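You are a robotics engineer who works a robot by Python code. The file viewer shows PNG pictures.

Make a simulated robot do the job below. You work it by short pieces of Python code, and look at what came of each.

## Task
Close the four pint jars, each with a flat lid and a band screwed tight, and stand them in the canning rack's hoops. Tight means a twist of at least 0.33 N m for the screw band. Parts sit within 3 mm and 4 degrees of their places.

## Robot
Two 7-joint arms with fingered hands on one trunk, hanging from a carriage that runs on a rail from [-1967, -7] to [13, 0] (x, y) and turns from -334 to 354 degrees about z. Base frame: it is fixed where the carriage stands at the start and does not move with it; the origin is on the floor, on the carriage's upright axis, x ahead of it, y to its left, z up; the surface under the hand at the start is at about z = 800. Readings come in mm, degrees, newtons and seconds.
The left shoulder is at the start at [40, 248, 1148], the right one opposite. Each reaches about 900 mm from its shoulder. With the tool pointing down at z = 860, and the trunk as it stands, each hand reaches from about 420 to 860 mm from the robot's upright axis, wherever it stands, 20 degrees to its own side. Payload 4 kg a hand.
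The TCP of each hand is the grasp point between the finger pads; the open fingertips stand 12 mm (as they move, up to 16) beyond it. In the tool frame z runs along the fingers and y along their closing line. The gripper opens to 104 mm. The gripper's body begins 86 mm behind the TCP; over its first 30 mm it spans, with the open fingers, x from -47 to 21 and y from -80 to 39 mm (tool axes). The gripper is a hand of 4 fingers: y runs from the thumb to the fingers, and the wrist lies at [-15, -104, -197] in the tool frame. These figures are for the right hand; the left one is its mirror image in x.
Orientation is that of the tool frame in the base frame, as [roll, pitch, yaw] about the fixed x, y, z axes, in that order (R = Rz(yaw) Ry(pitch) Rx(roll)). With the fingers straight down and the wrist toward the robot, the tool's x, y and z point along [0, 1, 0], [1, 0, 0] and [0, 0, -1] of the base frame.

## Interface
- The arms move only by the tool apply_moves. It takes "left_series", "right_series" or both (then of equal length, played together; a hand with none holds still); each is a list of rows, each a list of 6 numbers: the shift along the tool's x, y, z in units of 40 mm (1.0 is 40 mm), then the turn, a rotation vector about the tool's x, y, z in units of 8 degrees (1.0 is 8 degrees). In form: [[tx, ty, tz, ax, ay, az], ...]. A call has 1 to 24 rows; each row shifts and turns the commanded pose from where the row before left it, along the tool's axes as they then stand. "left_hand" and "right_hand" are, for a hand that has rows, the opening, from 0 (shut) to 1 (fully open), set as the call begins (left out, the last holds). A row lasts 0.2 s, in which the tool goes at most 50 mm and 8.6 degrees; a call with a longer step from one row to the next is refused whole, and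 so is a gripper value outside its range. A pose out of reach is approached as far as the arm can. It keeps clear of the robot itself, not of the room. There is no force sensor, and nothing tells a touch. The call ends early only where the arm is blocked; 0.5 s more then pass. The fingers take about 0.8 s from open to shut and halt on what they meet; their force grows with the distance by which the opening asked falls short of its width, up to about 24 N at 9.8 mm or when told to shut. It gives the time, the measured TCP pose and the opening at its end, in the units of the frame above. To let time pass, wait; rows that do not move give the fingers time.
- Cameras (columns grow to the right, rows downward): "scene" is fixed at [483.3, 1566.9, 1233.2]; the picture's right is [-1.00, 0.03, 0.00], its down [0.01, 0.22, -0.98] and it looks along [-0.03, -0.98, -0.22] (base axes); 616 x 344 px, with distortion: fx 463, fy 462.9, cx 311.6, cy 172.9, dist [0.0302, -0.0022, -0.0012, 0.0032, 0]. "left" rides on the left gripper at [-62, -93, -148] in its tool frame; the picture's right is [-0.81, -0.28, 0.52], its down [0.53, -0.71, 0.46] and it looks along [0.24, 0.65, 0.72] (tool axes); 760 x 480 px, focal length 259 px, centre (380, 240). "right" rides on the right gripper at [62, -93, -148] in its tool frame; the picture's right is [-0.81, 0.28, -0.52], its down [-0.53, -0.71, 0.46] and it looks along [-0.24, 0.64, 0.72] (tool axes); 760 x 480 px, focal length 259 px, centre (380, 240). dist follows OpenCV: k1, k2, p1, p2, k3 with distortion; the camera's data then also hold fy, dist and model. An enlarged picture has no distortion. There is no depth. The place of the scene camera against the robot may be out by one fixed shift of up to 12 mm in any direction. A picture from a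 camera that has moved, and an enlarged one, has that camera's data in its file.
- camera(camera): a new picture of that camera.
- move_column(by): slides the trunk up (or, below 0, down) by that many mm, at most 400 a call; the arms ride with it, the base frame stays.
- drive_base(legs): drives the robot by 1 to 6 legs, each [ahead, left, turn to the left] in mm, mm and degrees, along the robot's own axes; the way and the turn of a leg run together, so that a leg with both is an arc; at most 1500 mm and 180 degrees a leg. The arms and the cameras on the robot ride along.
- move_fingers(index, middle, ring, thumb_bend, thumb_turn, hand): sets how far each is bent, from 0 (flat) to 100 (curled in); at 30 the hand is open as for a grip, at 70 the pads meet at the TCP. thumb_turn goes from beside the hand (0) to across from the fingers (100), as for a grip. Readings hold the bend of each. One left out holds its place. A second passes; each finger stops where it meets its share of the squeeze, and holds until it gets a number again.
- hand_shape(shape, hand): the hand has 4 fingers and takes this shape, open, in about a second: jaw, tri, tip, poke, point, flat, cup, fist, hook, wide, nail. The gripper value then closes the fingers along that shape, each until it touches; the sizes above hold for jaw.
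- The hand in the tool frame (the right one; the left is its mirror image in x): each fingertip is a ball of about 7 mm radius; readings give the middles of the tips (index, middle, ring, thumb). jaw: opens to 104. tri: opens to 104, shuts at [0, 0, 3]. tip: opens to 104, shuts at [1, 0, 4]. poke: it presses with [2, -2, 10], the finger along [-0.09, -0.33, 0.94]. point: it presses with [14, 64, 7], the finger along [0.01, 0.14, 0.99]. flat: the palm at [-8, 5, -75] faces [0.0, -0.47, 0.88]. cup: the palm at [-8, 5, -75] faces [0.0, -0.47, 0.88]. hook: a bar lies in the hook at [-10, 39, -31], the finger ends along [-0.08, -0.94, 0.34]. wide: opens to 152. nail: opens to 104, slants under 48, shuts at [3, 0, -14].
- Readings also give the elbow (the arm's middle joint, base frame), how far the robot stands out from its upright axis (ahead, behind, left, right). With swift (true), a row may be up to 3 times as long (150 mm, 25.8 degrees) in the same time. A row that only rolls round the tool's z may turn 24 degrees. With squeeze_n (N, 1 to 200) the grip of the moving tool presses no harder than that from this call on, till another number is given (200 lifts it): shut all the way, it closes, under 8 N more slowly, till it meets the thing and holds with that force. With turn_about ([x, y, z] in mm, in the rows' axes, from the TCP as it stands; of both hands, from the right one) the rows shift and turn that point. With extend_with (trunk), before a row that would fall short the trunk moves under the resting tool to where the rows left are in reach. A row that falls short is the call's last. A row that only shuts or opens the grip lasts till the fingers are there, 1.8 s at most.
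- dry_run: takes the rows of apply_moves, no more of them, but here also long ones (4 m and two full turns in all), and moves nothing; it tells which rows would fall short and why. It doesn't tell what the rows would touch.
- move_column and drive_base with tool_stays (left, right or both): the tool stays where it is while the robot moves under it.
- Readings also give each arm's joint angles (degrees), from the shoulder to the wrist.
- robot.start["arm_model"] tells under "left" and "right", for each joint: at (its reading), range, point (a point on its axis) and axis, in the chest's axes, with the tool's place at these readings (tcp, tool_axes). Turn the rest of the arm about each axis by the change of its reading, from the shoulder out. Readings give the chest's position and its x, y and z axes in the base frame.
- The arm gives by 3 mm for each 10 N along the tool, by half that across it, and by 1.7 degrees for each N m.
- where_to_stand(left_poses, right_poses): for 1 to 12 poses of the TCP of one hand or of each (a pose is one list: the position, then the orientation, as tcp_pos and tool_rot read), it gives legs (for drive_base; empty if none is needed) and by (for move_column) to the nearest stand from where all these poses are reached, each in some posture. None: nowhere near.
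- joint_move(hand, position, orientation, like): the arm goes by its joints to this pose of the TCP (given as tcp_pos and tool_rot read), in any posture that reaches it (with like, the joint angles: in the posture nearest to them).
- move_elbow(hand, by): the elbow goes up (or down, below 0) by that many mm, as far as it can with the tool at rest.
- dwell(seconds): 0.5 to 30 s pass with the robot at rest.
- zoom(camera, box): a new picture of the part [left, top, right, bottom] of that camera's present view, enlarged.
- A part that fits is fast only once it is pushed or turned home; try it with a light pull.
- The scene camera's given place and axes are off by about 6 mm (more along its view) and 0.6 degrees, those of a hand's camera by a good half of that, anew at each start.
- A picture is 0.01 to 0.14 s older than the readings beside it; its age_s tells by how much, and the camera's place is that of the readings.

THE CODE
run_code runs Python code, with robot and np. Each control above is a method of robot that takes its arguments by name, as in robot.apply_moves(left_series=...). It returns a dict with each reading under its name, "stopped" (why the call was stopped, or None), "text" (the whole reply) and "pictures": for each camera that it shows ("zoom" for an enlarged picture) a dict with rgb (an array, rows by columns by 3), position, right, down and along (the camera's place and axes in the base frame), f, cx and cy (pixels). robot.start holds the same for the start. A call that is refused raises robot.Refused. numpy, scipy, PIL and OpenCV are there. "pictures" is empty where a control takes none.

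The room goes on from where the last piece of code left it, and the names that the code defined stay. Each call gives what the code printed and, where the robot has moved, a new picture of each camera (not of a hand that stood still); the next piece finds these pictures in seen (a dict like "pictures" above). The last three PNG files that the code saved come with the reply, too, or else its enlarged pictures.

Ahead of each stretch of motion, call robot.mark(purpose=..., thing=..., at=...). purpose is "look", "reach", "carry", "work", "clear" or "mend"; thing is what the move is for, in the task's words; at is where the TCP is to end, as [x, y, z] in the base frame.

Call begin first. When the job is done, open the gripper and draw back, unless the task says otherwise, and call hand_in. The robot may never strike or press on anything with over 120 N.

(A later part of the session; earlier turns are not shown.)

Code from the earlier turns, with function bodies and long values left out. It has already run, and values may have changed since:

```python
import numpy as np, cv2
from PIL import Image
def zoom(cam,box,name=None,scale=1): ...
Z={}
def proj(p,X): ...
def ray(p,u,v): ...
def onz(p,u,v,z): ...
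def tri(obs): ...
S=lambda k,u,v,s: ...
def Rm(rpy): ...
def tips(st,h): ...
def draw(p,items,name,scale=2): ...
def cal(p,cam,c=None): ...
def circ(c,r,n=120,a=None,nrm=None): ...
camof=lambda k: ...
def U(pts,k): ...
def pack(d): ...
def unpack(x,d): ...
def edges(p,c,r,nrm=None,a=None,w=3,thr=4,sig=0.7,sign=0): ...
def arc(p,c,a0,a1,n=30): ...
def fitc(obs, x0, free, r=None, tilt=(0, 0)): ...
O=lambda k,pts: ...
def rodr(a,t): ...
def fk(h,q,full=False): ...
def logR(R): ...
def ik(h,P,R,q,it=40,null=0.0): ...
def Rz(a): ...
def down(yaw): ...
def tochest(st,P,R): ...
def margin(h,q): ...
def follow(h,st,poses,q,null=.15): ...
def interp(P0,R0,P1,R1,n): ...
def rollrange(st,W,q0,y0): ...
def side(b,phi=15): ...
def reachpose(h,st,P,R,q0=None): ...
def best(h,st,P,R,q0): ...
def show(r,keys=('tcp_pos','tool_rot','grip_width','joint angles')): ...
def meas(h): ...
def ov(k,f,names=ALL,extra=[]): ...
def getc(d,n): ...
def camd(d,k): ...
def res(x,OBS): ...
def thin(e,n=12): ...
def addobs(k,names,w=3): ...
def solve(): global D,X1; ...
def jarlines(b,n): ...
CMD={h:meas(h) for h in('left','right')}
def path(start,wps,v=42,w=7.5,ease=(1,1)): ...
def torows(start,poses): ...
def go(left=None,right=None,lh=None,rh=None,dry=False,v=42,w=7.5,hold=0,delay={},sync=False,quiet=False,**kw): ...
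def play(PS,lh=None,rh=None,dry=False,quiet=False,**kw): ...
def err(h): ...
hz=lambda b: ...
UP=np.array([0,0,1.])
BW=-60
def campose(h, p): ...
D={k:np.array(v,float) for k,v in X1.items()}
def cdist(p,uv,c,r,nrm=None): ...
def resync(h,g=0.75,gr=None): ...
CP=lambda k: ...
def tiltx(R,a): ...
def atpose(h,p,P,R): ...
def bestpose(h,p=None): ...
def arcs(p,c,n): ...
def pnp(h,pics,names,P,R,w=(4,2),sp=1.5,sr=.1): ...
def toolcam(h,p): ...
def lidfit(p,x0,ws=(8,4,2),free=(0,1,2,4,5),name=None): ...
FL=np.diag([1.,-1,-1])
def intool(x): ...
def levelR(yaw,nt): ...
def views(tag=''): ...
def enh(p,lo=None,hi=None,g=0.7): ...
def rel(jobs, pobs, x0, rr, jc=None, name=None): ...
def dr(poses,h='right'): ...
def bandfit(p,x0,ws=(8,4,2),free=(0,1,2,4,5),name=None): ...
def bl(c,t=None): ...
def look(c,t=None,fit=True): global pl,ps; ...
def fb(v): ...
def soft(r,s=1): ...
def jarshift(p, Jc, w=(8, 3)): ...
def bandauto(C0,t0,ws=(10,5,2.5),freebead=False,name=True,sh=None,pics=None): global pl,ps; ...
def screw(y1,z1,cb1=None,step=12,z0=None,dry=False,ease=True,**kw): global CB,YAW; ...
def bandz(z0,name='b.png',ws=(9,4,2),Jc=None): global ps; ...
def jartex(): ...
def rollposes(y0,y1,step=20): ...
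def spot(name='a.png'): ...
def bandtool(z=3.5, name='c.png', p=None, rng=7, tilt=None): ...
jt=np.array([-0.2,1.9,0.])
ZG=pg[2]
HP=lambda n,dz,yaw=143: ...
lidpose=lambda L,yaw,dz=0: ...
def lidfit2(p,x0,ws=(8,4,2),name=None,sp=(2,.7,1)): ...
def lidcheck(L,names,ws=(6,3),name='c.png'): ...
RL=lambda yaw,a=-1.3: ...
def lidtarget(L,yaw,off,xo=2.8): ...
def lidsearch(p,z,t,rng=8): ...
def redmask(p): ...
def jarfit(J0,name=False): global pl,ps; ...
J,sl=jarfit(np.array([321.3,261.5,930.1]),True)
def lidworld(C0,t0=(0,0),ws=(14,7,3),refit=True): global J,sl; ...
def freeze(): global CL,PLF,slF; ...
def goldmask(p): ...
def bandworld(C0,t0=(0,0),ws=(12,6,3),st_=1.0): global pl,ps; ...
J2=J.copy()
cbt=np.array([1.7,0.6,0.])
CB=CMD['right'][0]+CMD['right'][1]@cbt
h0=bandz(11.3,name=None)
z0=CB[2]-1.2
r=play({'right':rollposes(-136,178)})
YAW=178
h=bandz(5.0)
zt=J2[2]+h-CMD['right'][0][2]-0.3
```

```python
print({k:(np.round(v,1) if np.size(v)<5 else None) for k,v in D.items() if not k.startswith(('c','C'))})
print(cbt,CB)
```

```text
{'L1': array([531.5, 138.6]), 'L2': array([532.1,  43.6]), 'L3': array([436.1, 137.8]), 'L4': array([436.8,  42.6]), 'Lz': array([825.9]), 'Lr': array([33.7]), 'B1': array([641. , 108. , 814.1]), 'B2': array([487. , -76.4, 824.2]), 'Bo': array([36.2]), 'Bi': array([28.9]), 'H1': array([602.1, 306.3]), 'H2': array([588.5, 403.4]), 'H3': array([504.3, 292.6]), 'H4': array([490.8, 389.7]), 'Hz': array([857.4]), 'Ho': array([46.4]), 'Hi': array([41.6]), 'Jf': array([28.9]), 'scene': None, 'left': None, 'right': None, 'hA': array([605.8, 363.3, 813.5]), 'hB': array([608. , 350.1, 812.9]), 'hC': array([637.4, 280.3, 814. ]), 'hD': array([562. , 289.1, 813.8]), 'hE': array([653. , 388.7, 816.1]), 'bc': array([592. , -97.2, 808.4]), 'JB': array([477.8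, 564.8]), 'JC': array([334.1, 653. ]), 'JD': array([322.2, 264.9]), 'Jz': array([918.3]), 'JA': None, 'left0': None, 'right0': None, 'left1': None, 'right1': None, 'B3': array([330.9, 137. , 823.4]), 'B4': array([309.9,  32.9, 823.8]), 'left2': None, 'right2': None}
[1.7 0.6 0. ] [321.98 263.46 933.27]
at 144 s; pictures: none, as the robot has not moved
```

```python
robot.mark(purpose='work',thing='screw band on jar 2',at=[323.6,264.2,930])
cbt=np.array([0.8,0,0])
go(right=[(CMD['right'][0]-0.6*UP,CMD['right'][1])],rh=0.0,squeeze_n=200,hold=4)
CB=CMD['right'][0]+CMD['right'][1]@cbt
zs=CMD['right'][0][2]
screw(20,zs-158/360*6.35-0.5,z0=zs-0.5,step=8.4)
bandz(2.3)
```

```text
t 146.2 stopped None chest [-0.5, -0.3, 1220.3] [-4.5, -2.4, 24.5]
  left [325.0, 264.0, 873.4] [179.6, 74.9, 119.6] 74.7 [-25.1, 18.1, -3.0, 119.0, 82.6, -38.0, 9.9]
  right [323.2, 264.2, 933.7] [-179.9, 0.2, 178.2] 64.6 [94.6, 20.1, -108.3, 113.0, -118.4, 42.7, -136.3]
  err right [-0.4 -0.   1. ] [-0.11 -0.2   0.2 ]
t 150.8 stopped None chest [0.8, -0.7, 1217.2] [-4.5, -2.3, 24.5]
  left [325.3, 264.3, 873.6] [-180.0, 74.9, 119.6] 75.0 [-24.7, 18.5, -3.0, 119.3, 82.5, -38.6, 10.7]
  right [321.3, 264.1, 930.4] [179.7, -0.3, 20.9] 63.5 [87.5, -15.6, -102.0, 71.0, -88.4, 115.8, 0.8]
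  err right [-0.8  0.1  1. ] [-0.18 -0.39  0.9 ]
  elbow [366.5, 27.2, 1197.7] tips [[9.2, 39.2, 4.8], [-6.7, 40.2, 4.5], [-25.2, -4.4, -66.4], [-5.7, -40.7, 3.0]] left (array([1.8, 0.8, 1.3]), array([ 0.09,  0.05, -0.4 ]))
band top over rim 2.35 dx 0.64 n 42
at 151 s; pictures: scene, right, b.png
```

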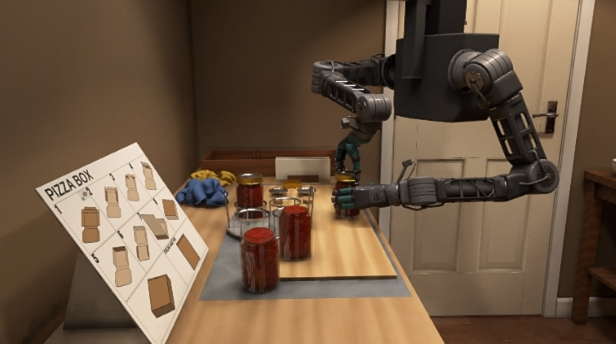

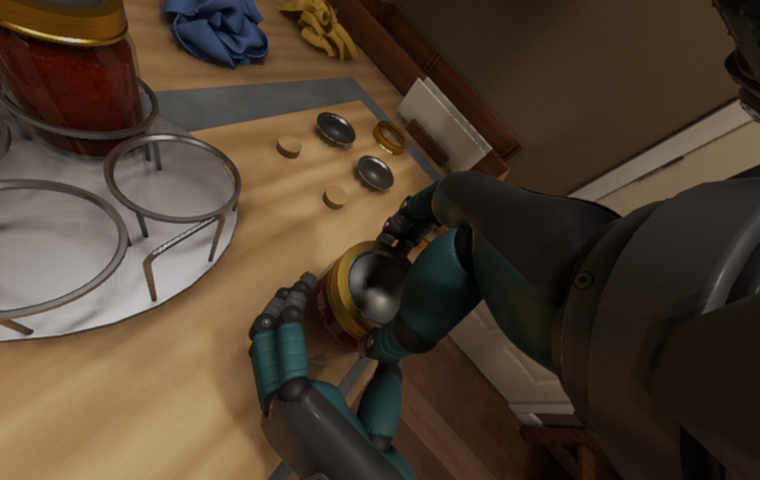

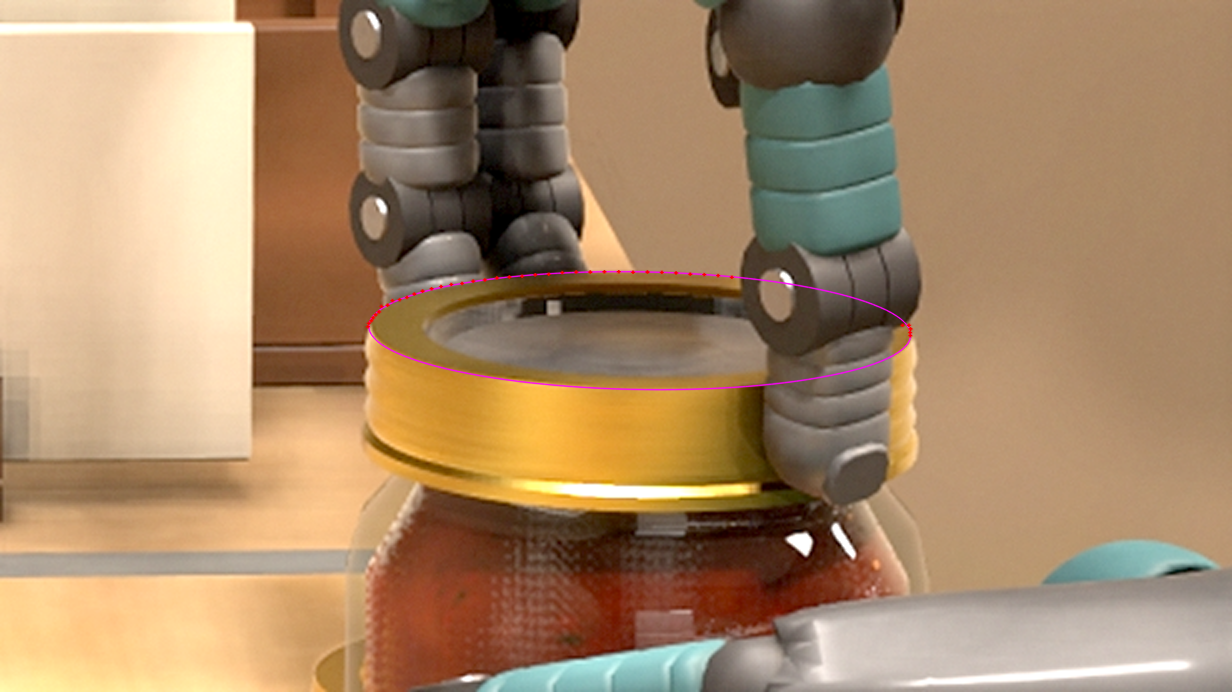

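```python
s0=spot();w0=zoom('left',[370,160,520,305])
screw(8,CB[2]-0.2,step=4,ease=False)
s1=spot();w1=zoom('left',[370,160,520,305])
Image.fromarray(np.vstack([s0['rgb'],s1['rgb']])).resize((900,int(900*2*s0['rgb'].shape[0]/s0['rgb'].shape[1]))).save('a.png')
bandz(1.9,name=None)
```

```text
t 151.8 stopped None chest [0.2, 1.0, 1217.8] [-4.5, -2.4, 24.5]
  left [325.6, 261.1, 872.3] [179.4, 74.9, 118.2] 72.9 [-24.4, 18.6, -3.2, 118.8, 83.1, -38.9, 9.8]
  right [319.6, 267.0, 930.6] [-179.9, -0.1, 9.4] 60.2 [87.2, -16.6, -102.1, 66.2, -82.5, 115.1, 9.0]
  err right [-2.4  2.9  1.4] [ 0.11 -0.08  1.4 ]
  elbow [362.9, 25.7, 1197.6] tips [[9.1, 38.5, 3.6], [-8.0, 37.6, 3.4], [-25.2, -4.4, -66.4], [-3.2, -42.8, 3.0]] left (array([ 2.1, -2.4,  0. ]), array([ 0.16, -0.09, -1.22]))
band top over rim 1.63 dx -0.63 n 43
at 152 s; pictures: scene, right, a.png
```

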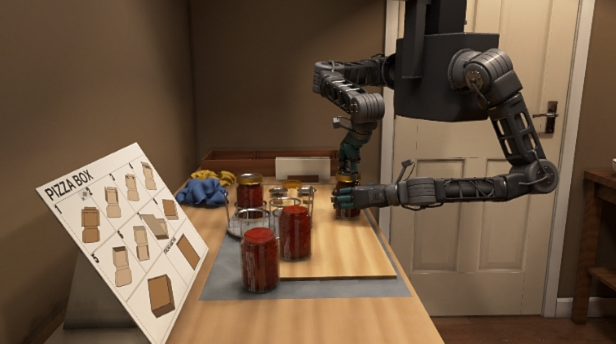

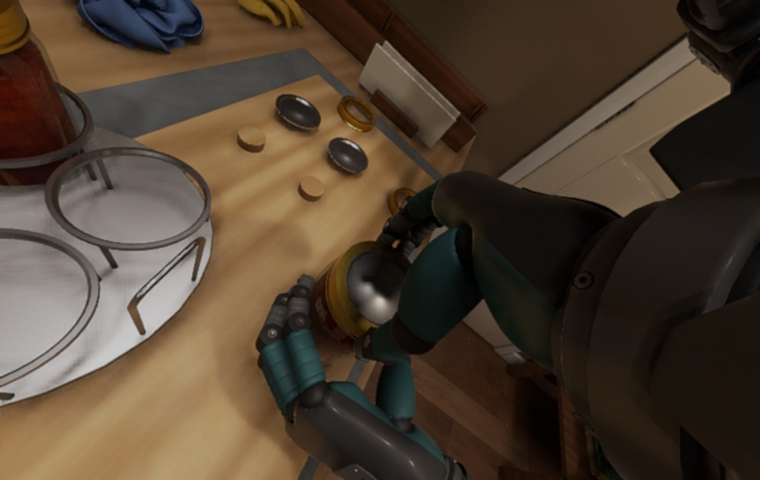

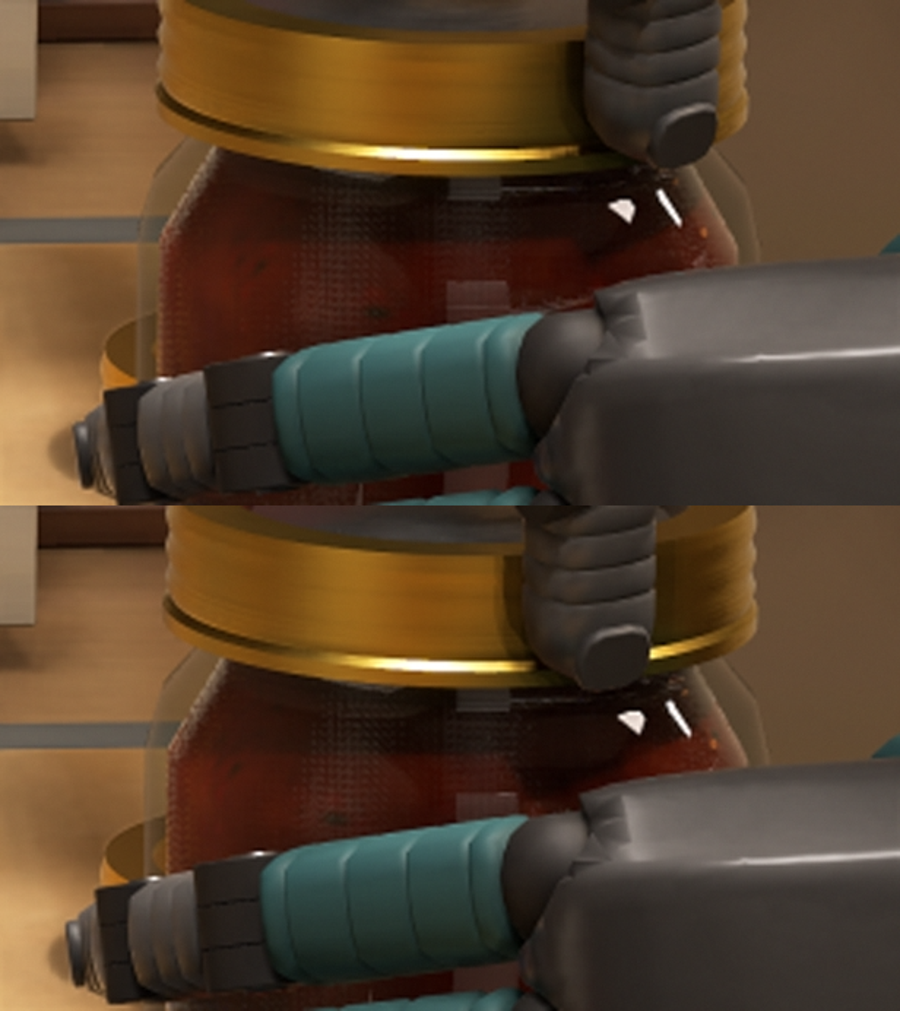

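```python
xb=bandtool(z=2.0,rng=6)
p=zoom('scene',[305,140,395,230],'a.png')
P,R=meas('right');print(P,P+R@(FL@xb[:3]),ZG,jt)
```

```text
band in tool (x,y,up) 0.16 -1.43 2.0
[319.6 267.  930.6] [319.52 268.43 932.6 ] 929.5 [-0.2  1.9  0. ]
at 152 s; pictures: c.png, a.png
```

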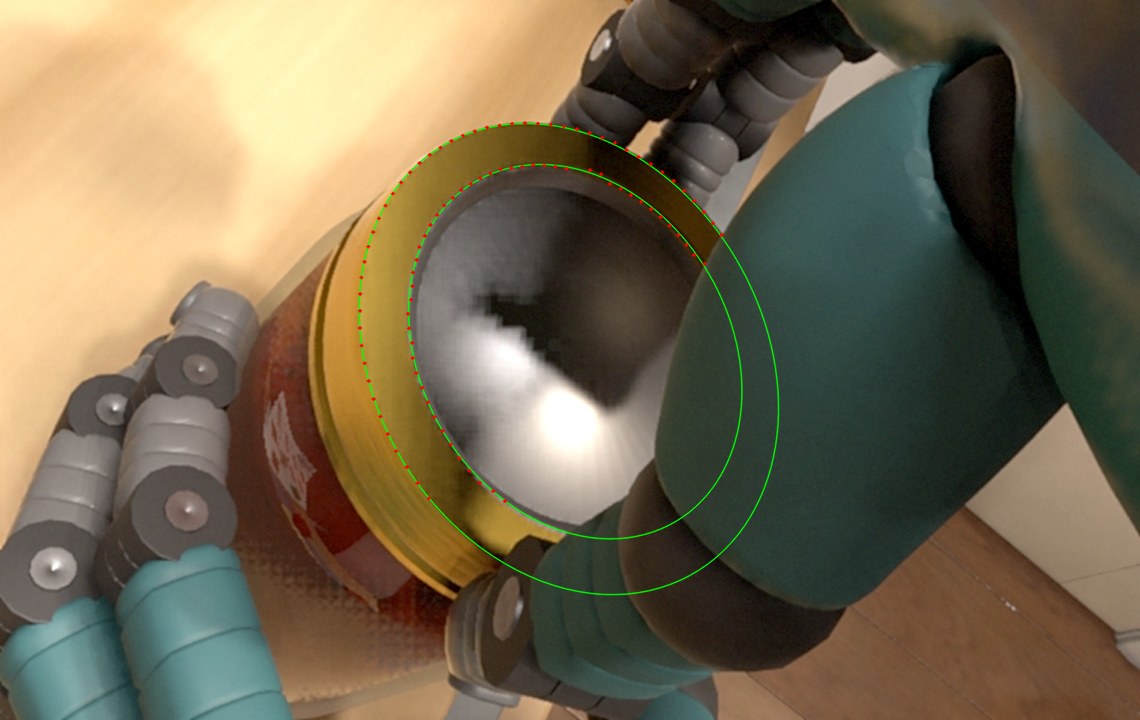

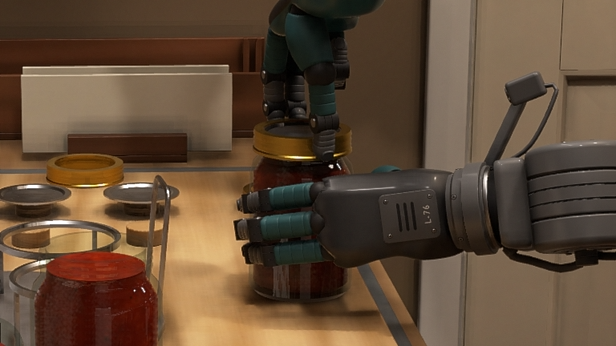

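```python
robot.mark(purpose='carry',thing='jar 2 to the canning rack hoop',at=[588.5,403.4,934])
Pl,Rl=CMD['left'];Pr,Rr=CMD['right']
ZG=Pr[2]+0.5
lp=[CMD['left']]*3+path(CMD['left'],[(Pl-85*hz(BW),Rl)],30,7.5)[1](5)
rp=[CMD['right']]*5+path(CMD['right'],[(Pr+20*UP,Rr)],10,7.5)[1](3)
play({'left':lp,'right':rp},lh=1.0)
xb=bandtool(z=2.0,rng=5)
p=zoom('scene',[305,130,395,220],'a.png')
```

```text
t 154.7 stopped None chest [-0.5, -0.6, 1218.2] [-4.5, -2.4, 24.5]
  left [282.9, 337.4, 872.4] [-179.3, 74.7, 120.7] 101.6 [-28.2, 22.1, 8.6, 116.6, 96.7, -45.4, 2.5]
  right [320.6, 263.4, 951.8] [179.9, -0.1, 8.1] 61.3 [90.4, -16.1, -102.3, 67.1, -78.7, 115.4, 10.2]
  err left [1.9 0.3 0.1] [0.17 0.31 0.02]
  err right [-1.4 -0.7  2.6] [-0.09 -0.11  0.1 ]
band in tool (x,y,up) 1.34 -0.42 2.0
at 155 s; pictures: scene, right, left, c.png, a.png
```

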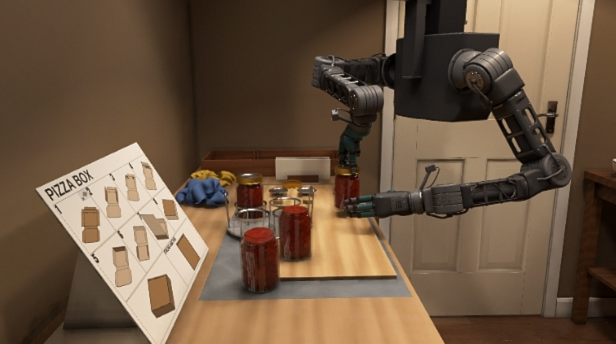

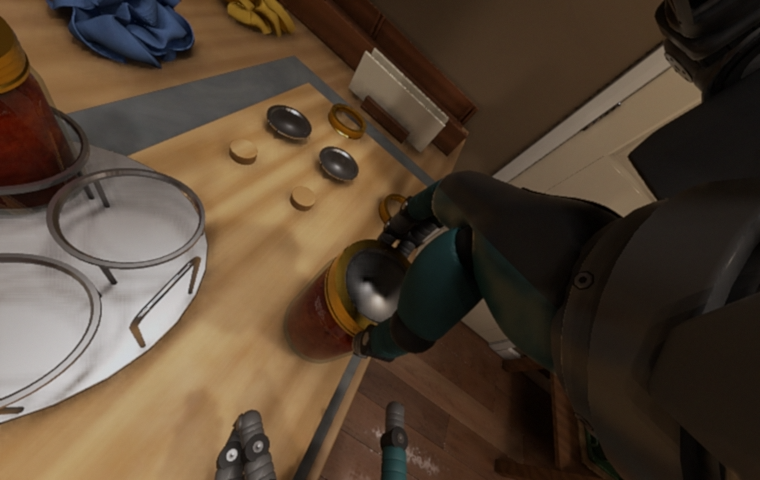

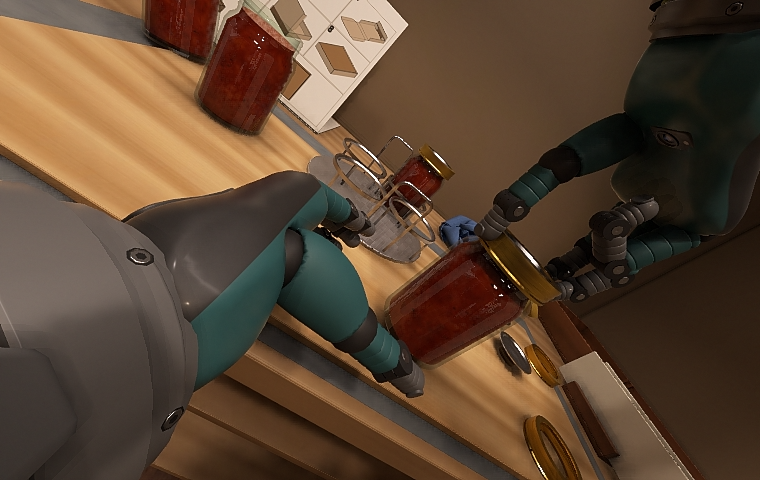

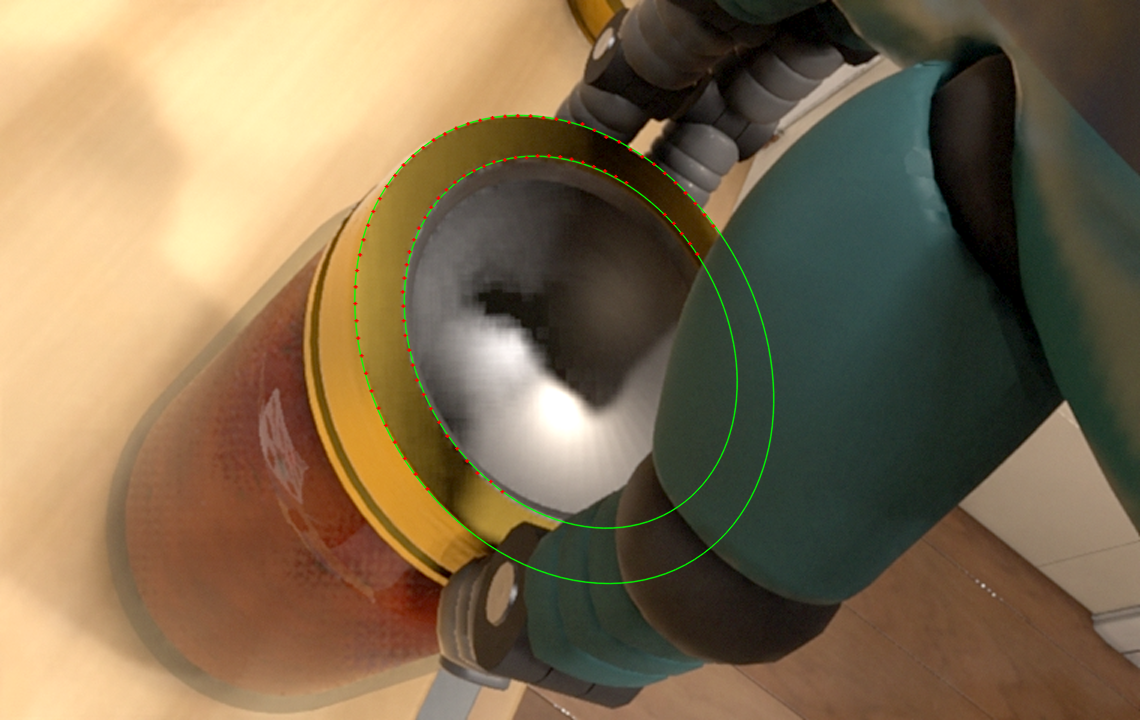

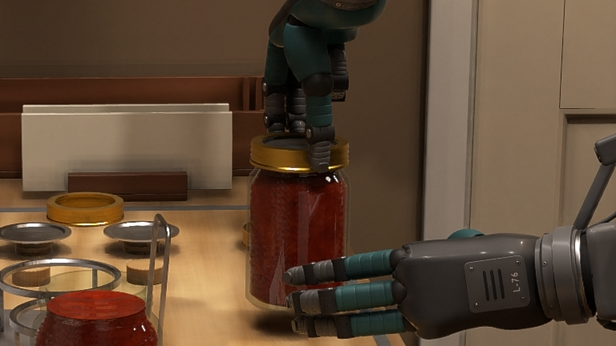

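```python
jt=np.array([1.34,-0.42,0]);print(ZG)
wr=[(np.r_[335,272,ZG+95],down(35)),(np.r_[425,333,ZG+128],down(75)),(HP('H2',124)+[-50,-10,0],down(118)),(HP('H2',88),down(138)),(HP('H2',60),down(143))]
bB=-12;JgB=np.r_[D['JB'],872.]
wl=[(np.r_[290,450,874.],side(-42)),(np.r_[345,560,874.],side(-22)),(JgB-78*hz(bB)+2*UP,side(bB))]
PS=go(left=wl,right=wr,dry=True,v=32,w=7.5)
print(np.array([np.r_[p[0],] for p in PS['right']]).round(0))
```

```text
929.6786476077186
left 19 rows: every row is in reach
left fingertips at the last pose, as now bent (base frame): [[419.0, 637.0, 877.0], [416.0, 638.0, 861.0], [408.0, 641.0, 846.0], [392.0, 523.0, 872.0]]
right 19 rows: every row is in reach
right fingertips at the last pose, as now bent (base frame): [[606.0, 440.0, 988.0], [619.0, 429.0, 988.0], [606.0, 385.0, 1058.0], [566.0, 369.0, 989.0]]
[[ 322.  264.  960.]
 [ 324.  265.  982.]
 [ 328.  268. 1005.]
 [ 334.  271. 1022.]
 [ 343.  277. 1033.]
 [ 358.  288. 1042.]
 [ 377.  302. 1050.]
 [ 399.  316. 1055.]
 [ 420.  330. 1058.]
 [ 441.  343. 1058.]
 [ 462.  355. 1057.]
 [ 483.  368. 1057.]
 [ 505.  379. 1056.]
 [ 526.  388. 1055.]
 [ 548.  395. 1052.]
 [ 573.  400. 1041.]
 [ 589.  403. 1022.]
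 [ 590.  403. 1003.]
 [ 590.  403.  990.]]
at 155 s; pictures: scene
```

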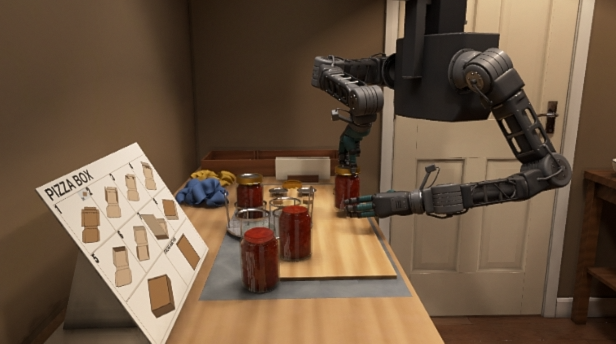

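```python
play(PS)
YAW=143
xb=bandtool(z=2.0,rng=4,name=None)
Z['sv']=zoom('scene',[205,150,300,245]);Z['lv']=zoom('left',[300,60,620,380])
P,R=meas('right');c=P+R@(FL@xb[:3]);b=c-124*UP
print('band top',c,'hoop',D['H2'])
H=np.r_[D['H2'],857.4]
for k,f in(('sv','a.png'),('lv','b.png')):
    draw(enh(CP(k)),jarlines(b,UP)+[('line',circ(H,41.7),(255,0,255))]+jarlines(np.r_[D['JB'],808.3],UP),f,1.5)
```

```text
t 159.0 stopped None chest [-0.1, 0.1, 1220.7] [-4.5, -2.4, 24.5]
  left [402.5, 581.8, 873.4] [-178.4, 74.8, 169.5] 101.7 [-3.3, 8.0, 15.5, 97.9, 43.1, -23.1, 46.0]
  right [588.1, 403.3, 990.3] [179.7, 0.0, 143.1] 61.3 [85.8, -6.3, -87.6, 41.2, -109.2, 53.9, -156.0]
  err left [ 1.   0.8 -0.6] [-0.37  0.28 -0.04]
  err right [-1.7  0.4  0.6] [ 0.24 -0.18  0.1 ]
band in tool (x,y,up) 2.94 -1.06 2.0
band top [585.11 404.2  992.29] hoop [588.48 403.36]
at 160 s; pictures: scene, right, left, a.png, b.png
```

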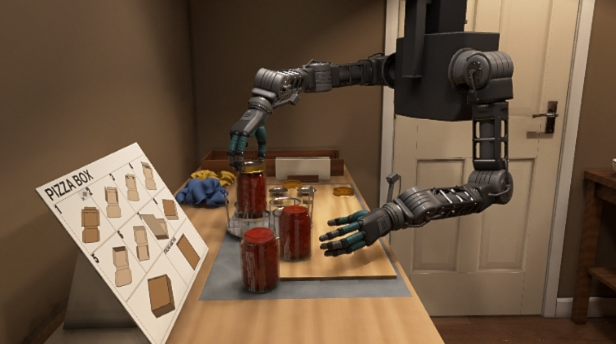

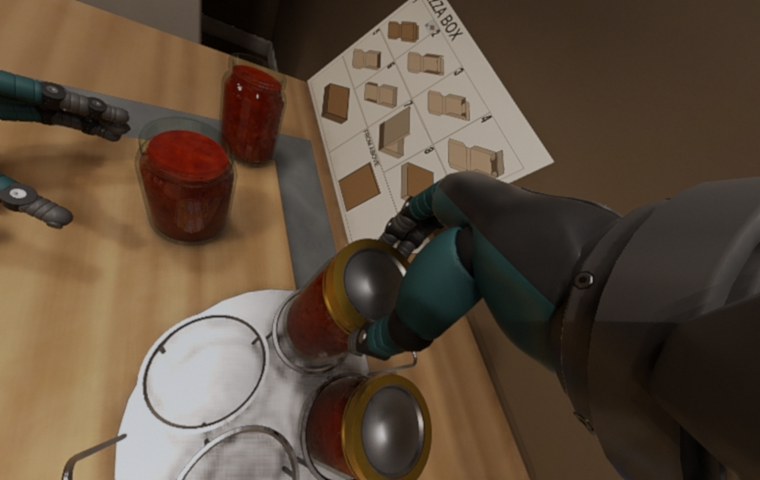

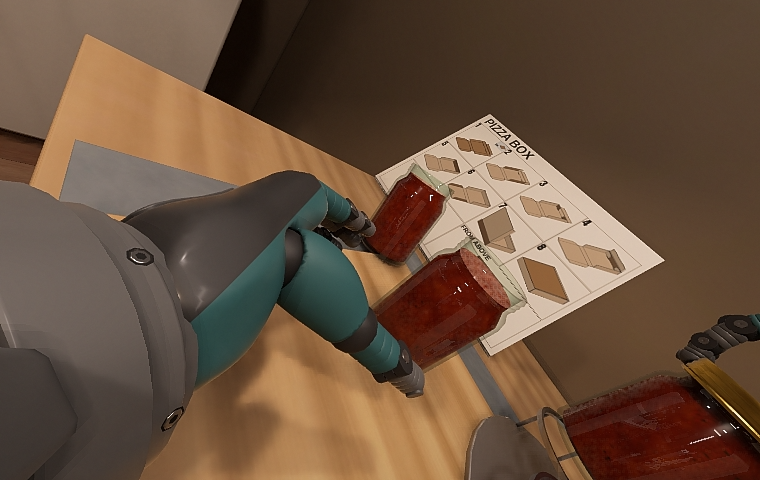

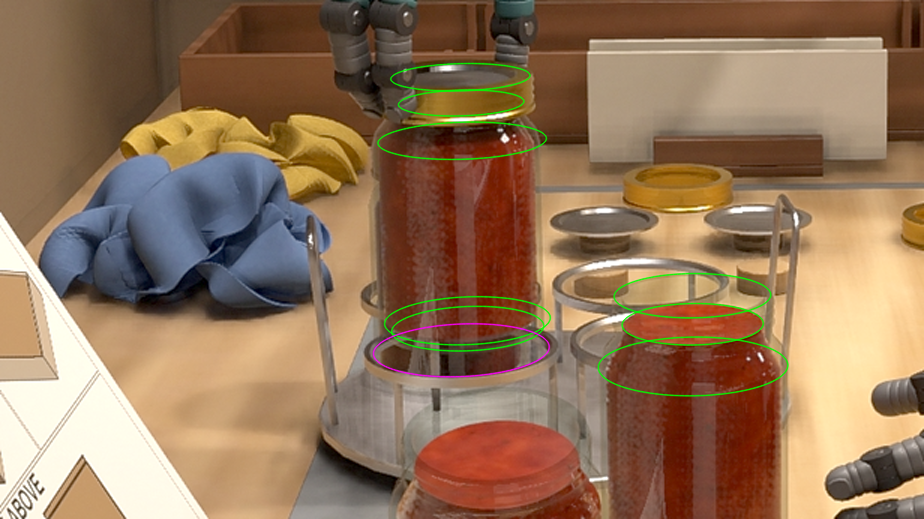

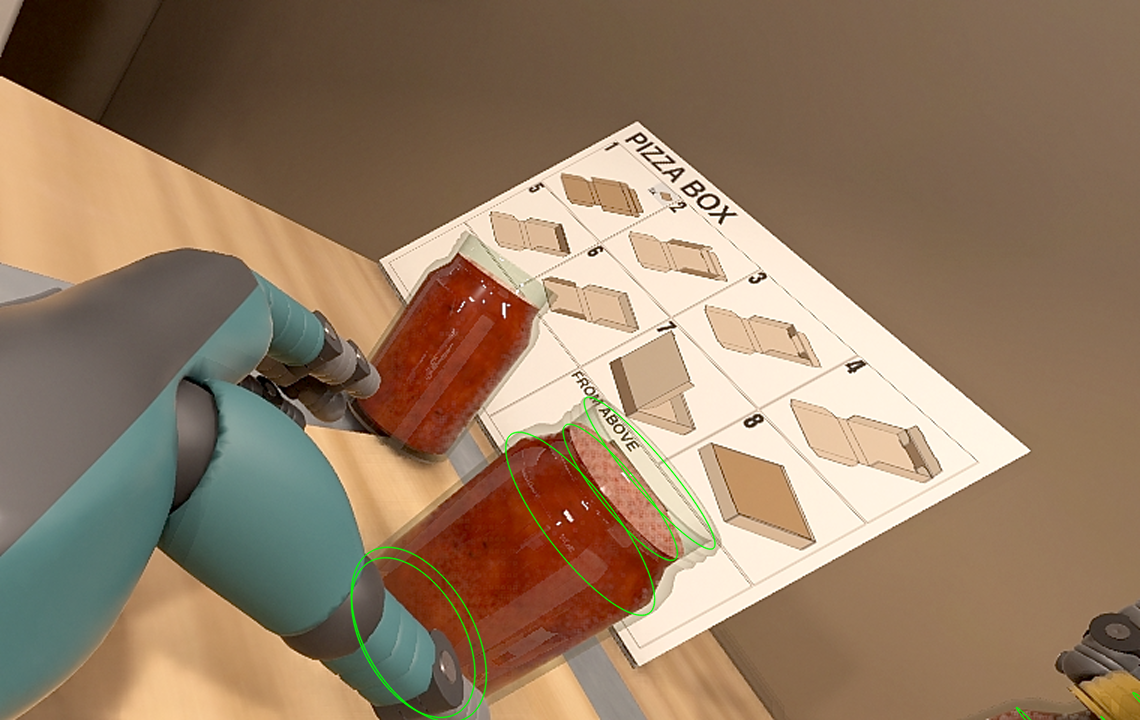

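```python
Z['sv']=zoom('scene',[222,156,286,226]);Z['lv']=zoom('left',[510,330,760,480]);Z['rv']=zoom('right',[255,225,420,390])
b=np.r_[D['H2'],c[2]-125]
for k,f in(('sv','a.png'),('lv','b.png'),('rv','c.png')):
    draw(enh(CP(k)),jarlines(b,UP)[:3]+bl(b+124*UP)+[('line',circ(H,41.7),(0,255,255))],f,1.5 if k!='sv' else 2.2)
```

```text
at 160 s; pictures: a.png, b.png, c.png
```

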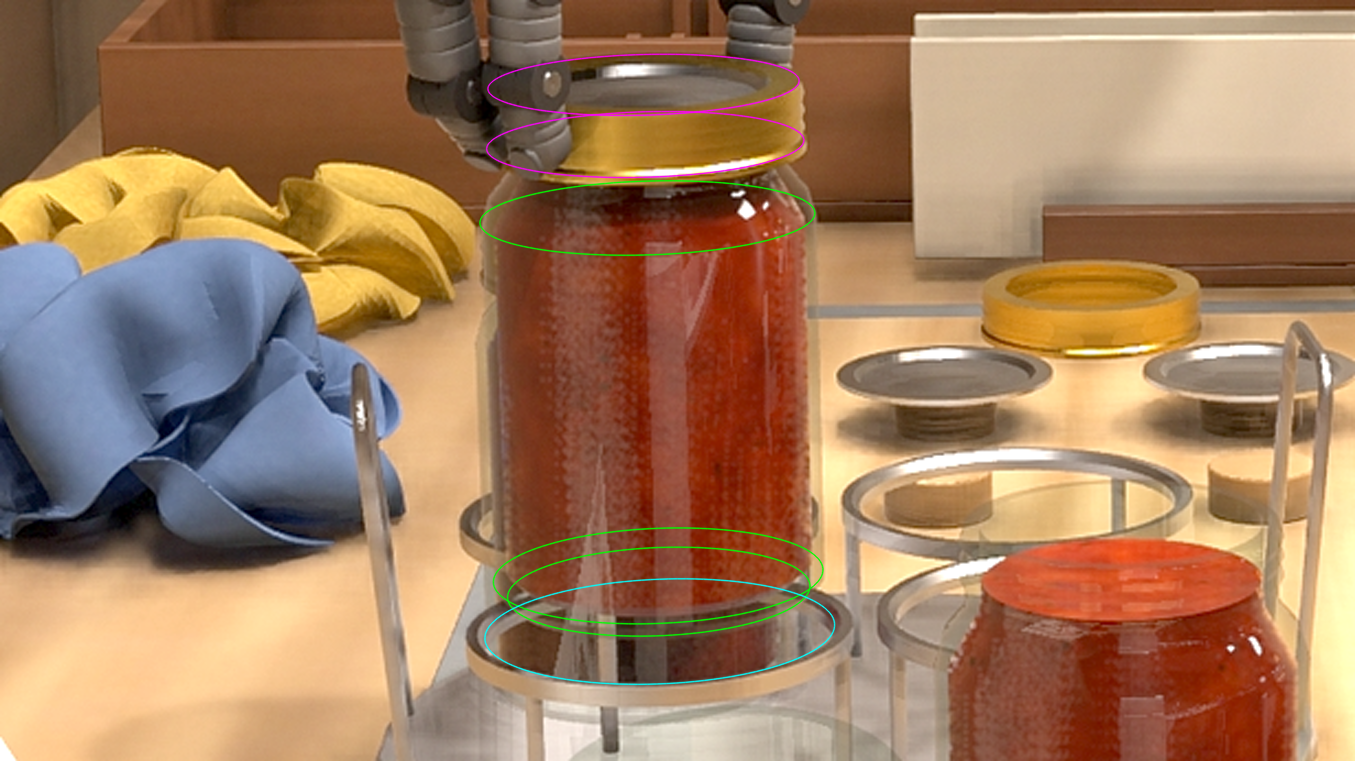

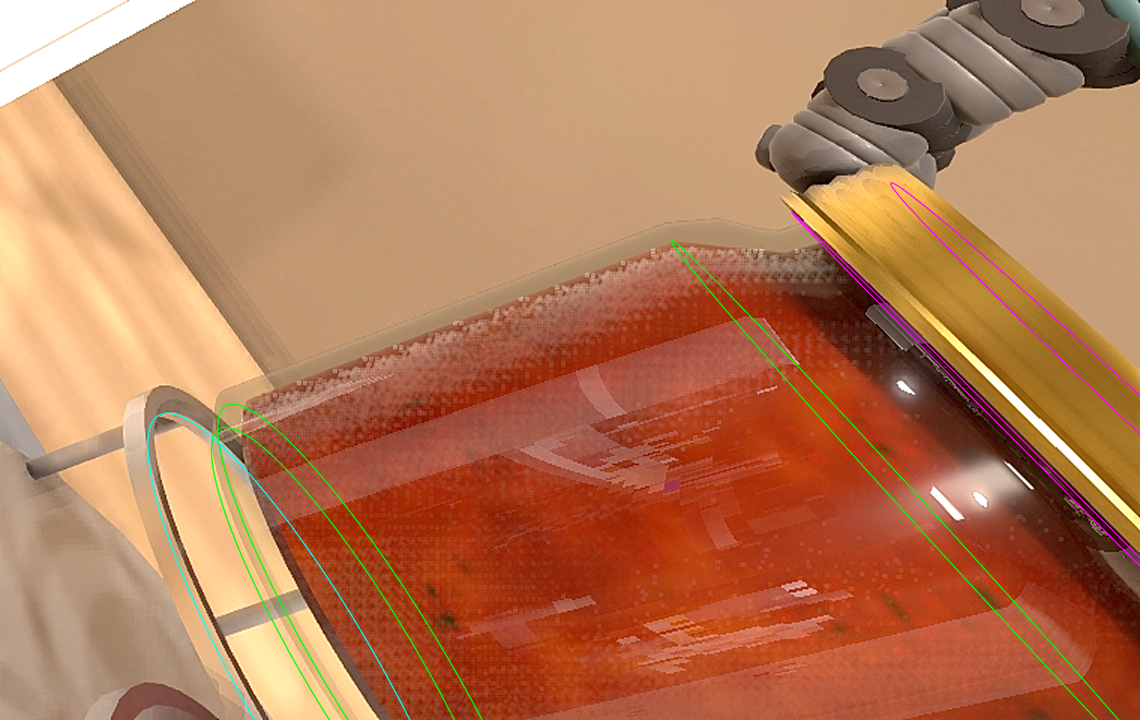

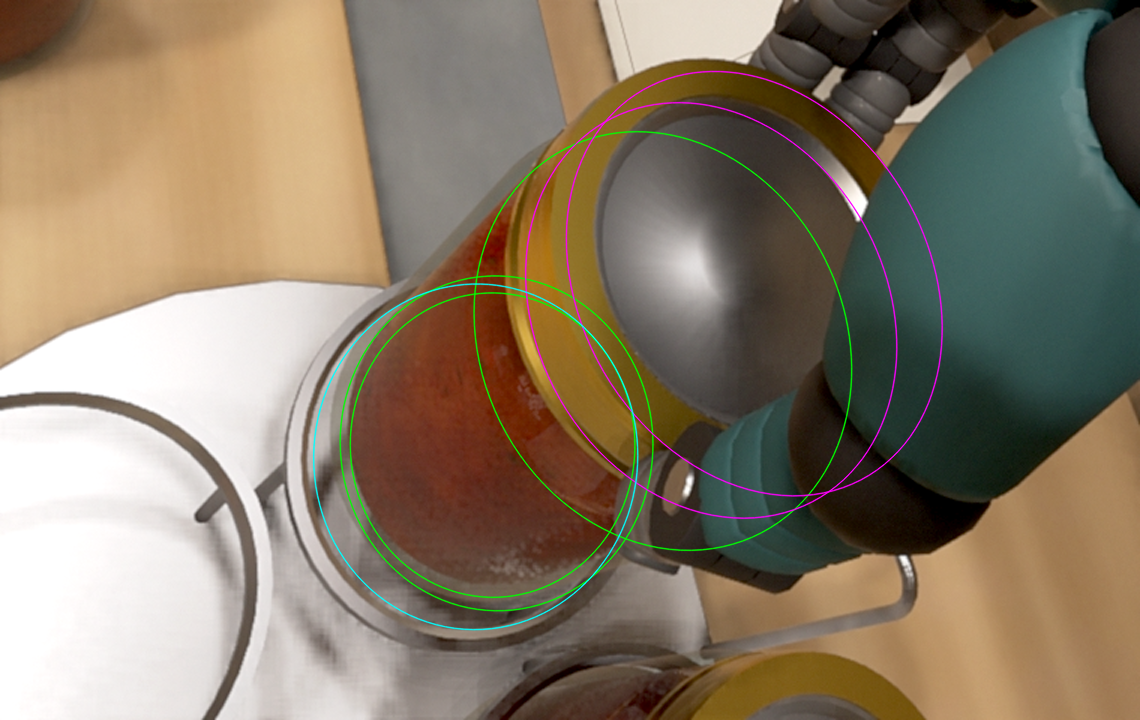

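```python
P0,R0=CMD['right']
go(right=[(P0+[0,-1.5,-9],R0),(np.r_[P0[0],P0[1]-1.5,934.5],R0)],v=11)
def racked(n,name='a.png',box=[222,166,286,246]):
    Z['sv']=zoom('scene',box);b=np.r_[D[n],813.5]
    draw(enh(CP('sv')),jarlines(b,UP)[:3]+bl(b+124*UP)+[('line',circ(np.r_[D[n],857.4],41.7),(0,255,255))],name,2.2)
racked('H2')
```

```text
t 161.5 stopped None chest [-0.0, 0.1, 1220.7] [-4.5, -2.4, 24.5]
  left [402.7, 581.7, 873.3] [-178.4, 74.9, 169.4] 101.7 [-3.3, 8.0, 15.5, 97.9, 43.1, -23.1, 46.0]
  right [588.3, 400.7, 937.9] [179.8, 0.1, 143.0] 60.7 [81.5, -6.6, -90.0, 40.0, -111.2, 49.4, -155.1]
  err right [-1.5 -0.7  3.4] [ 0.1 -0.2  0. ]
at 161 s; pictures: scene, right, a.png
```

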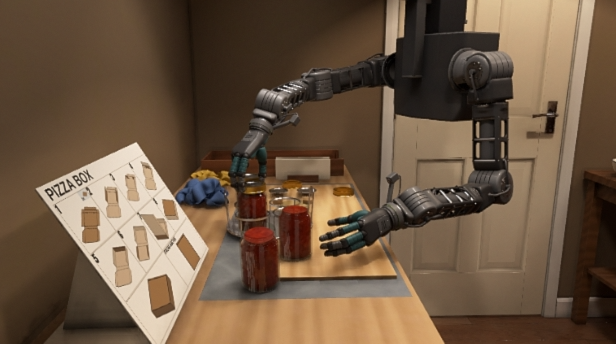

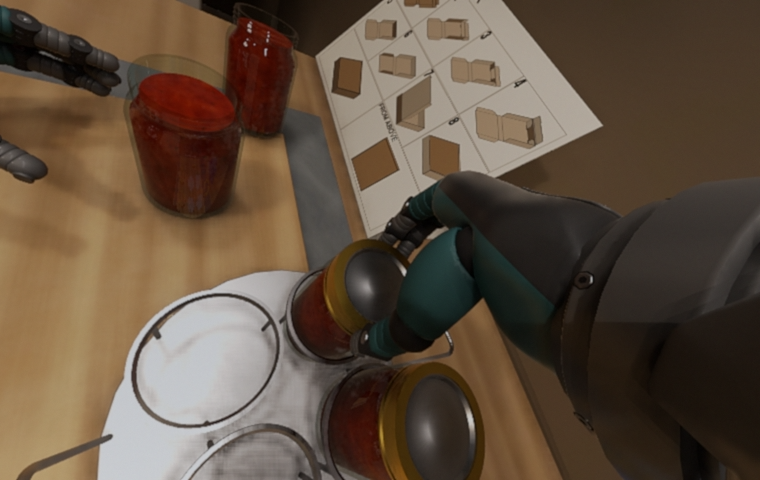

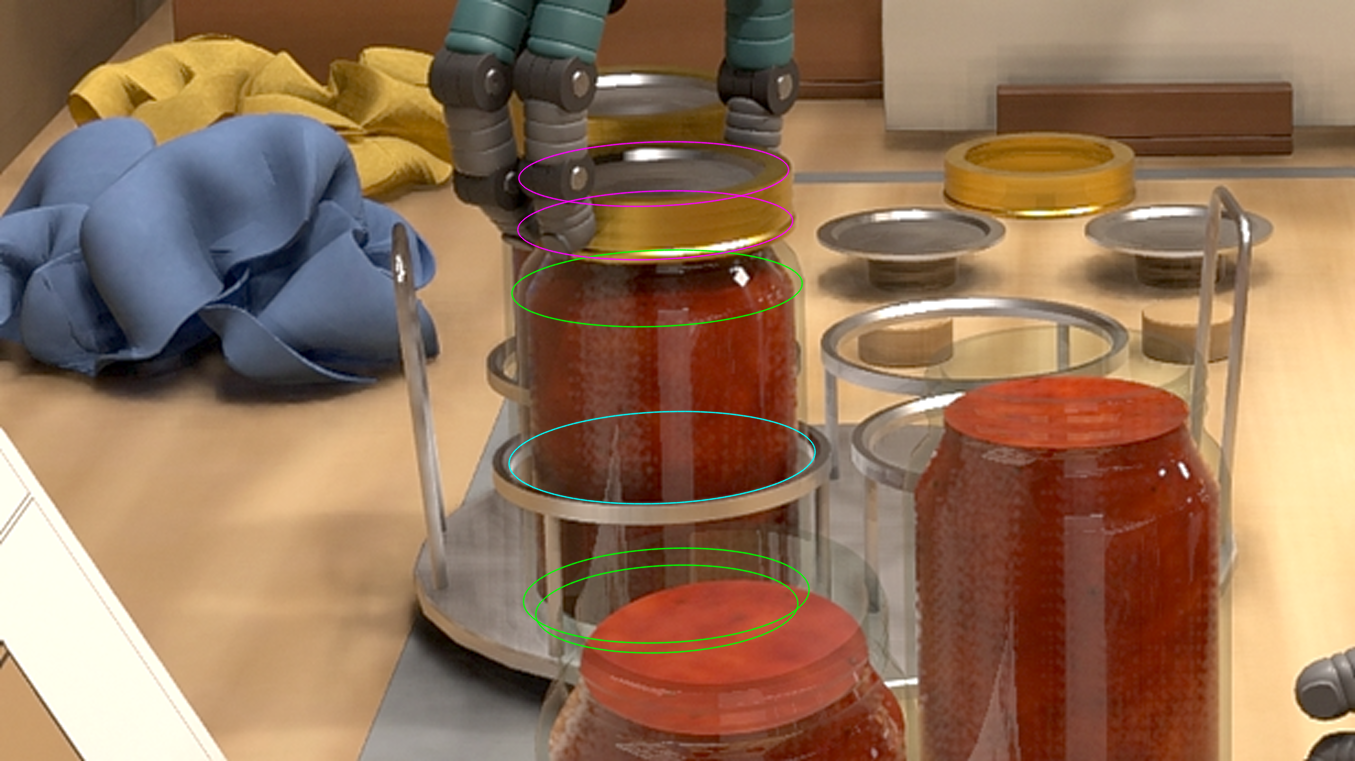

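```python
robot.mark(purpose='reach',thing='jar 3 (left hand); right hand lets go of jar 2',at=list(JgB+2*UP))
P0,R0=CMD['right']
lp=path(CMD['left'],[(JgB+0.5*hz(bB)+2*UP,side(bB))],18,7.5)[1](7)
rp=[CMD['right']]*3+path(CMD['right'],[(P0+36*UP,R0)],14,7.5)[1](4)
play({'left':lp,'right':rp},rh=0.82)
racked('H2')
Z['lv']=zoom('left',[330,130,560,360])
draw(enh(CP('lv')),jarlines(np.r_[D['JB'],808.3],UP),'b.png',1.3)
```

```text
t 164.0 stopped None chest [0.4, -0.2, 1219.0] [-4.5, -2.4, 24.5]
  left [478.7, 565.2, 872.3] [-178.4, 74.9, 169.4] 101.7 [6.3, 6.6, 8.4, 89.0, 27.5, -19.9, 58.7]
  right [588.8, 403.1, 974.6] [179.8, 0.1, 143.0] 86.5 [84.7, -6.2, -88.7, 41.3, -109.6, 52.6, -155.4]
  err left [ 0.4  0.5 -1.7] [-0.39  0.18 -0.15]
  err right [-1.   1.7  4.1] [ 0.1 -0.2  0. ]
at 164 s; pictures: scene, right, left, a.png, b.png
```

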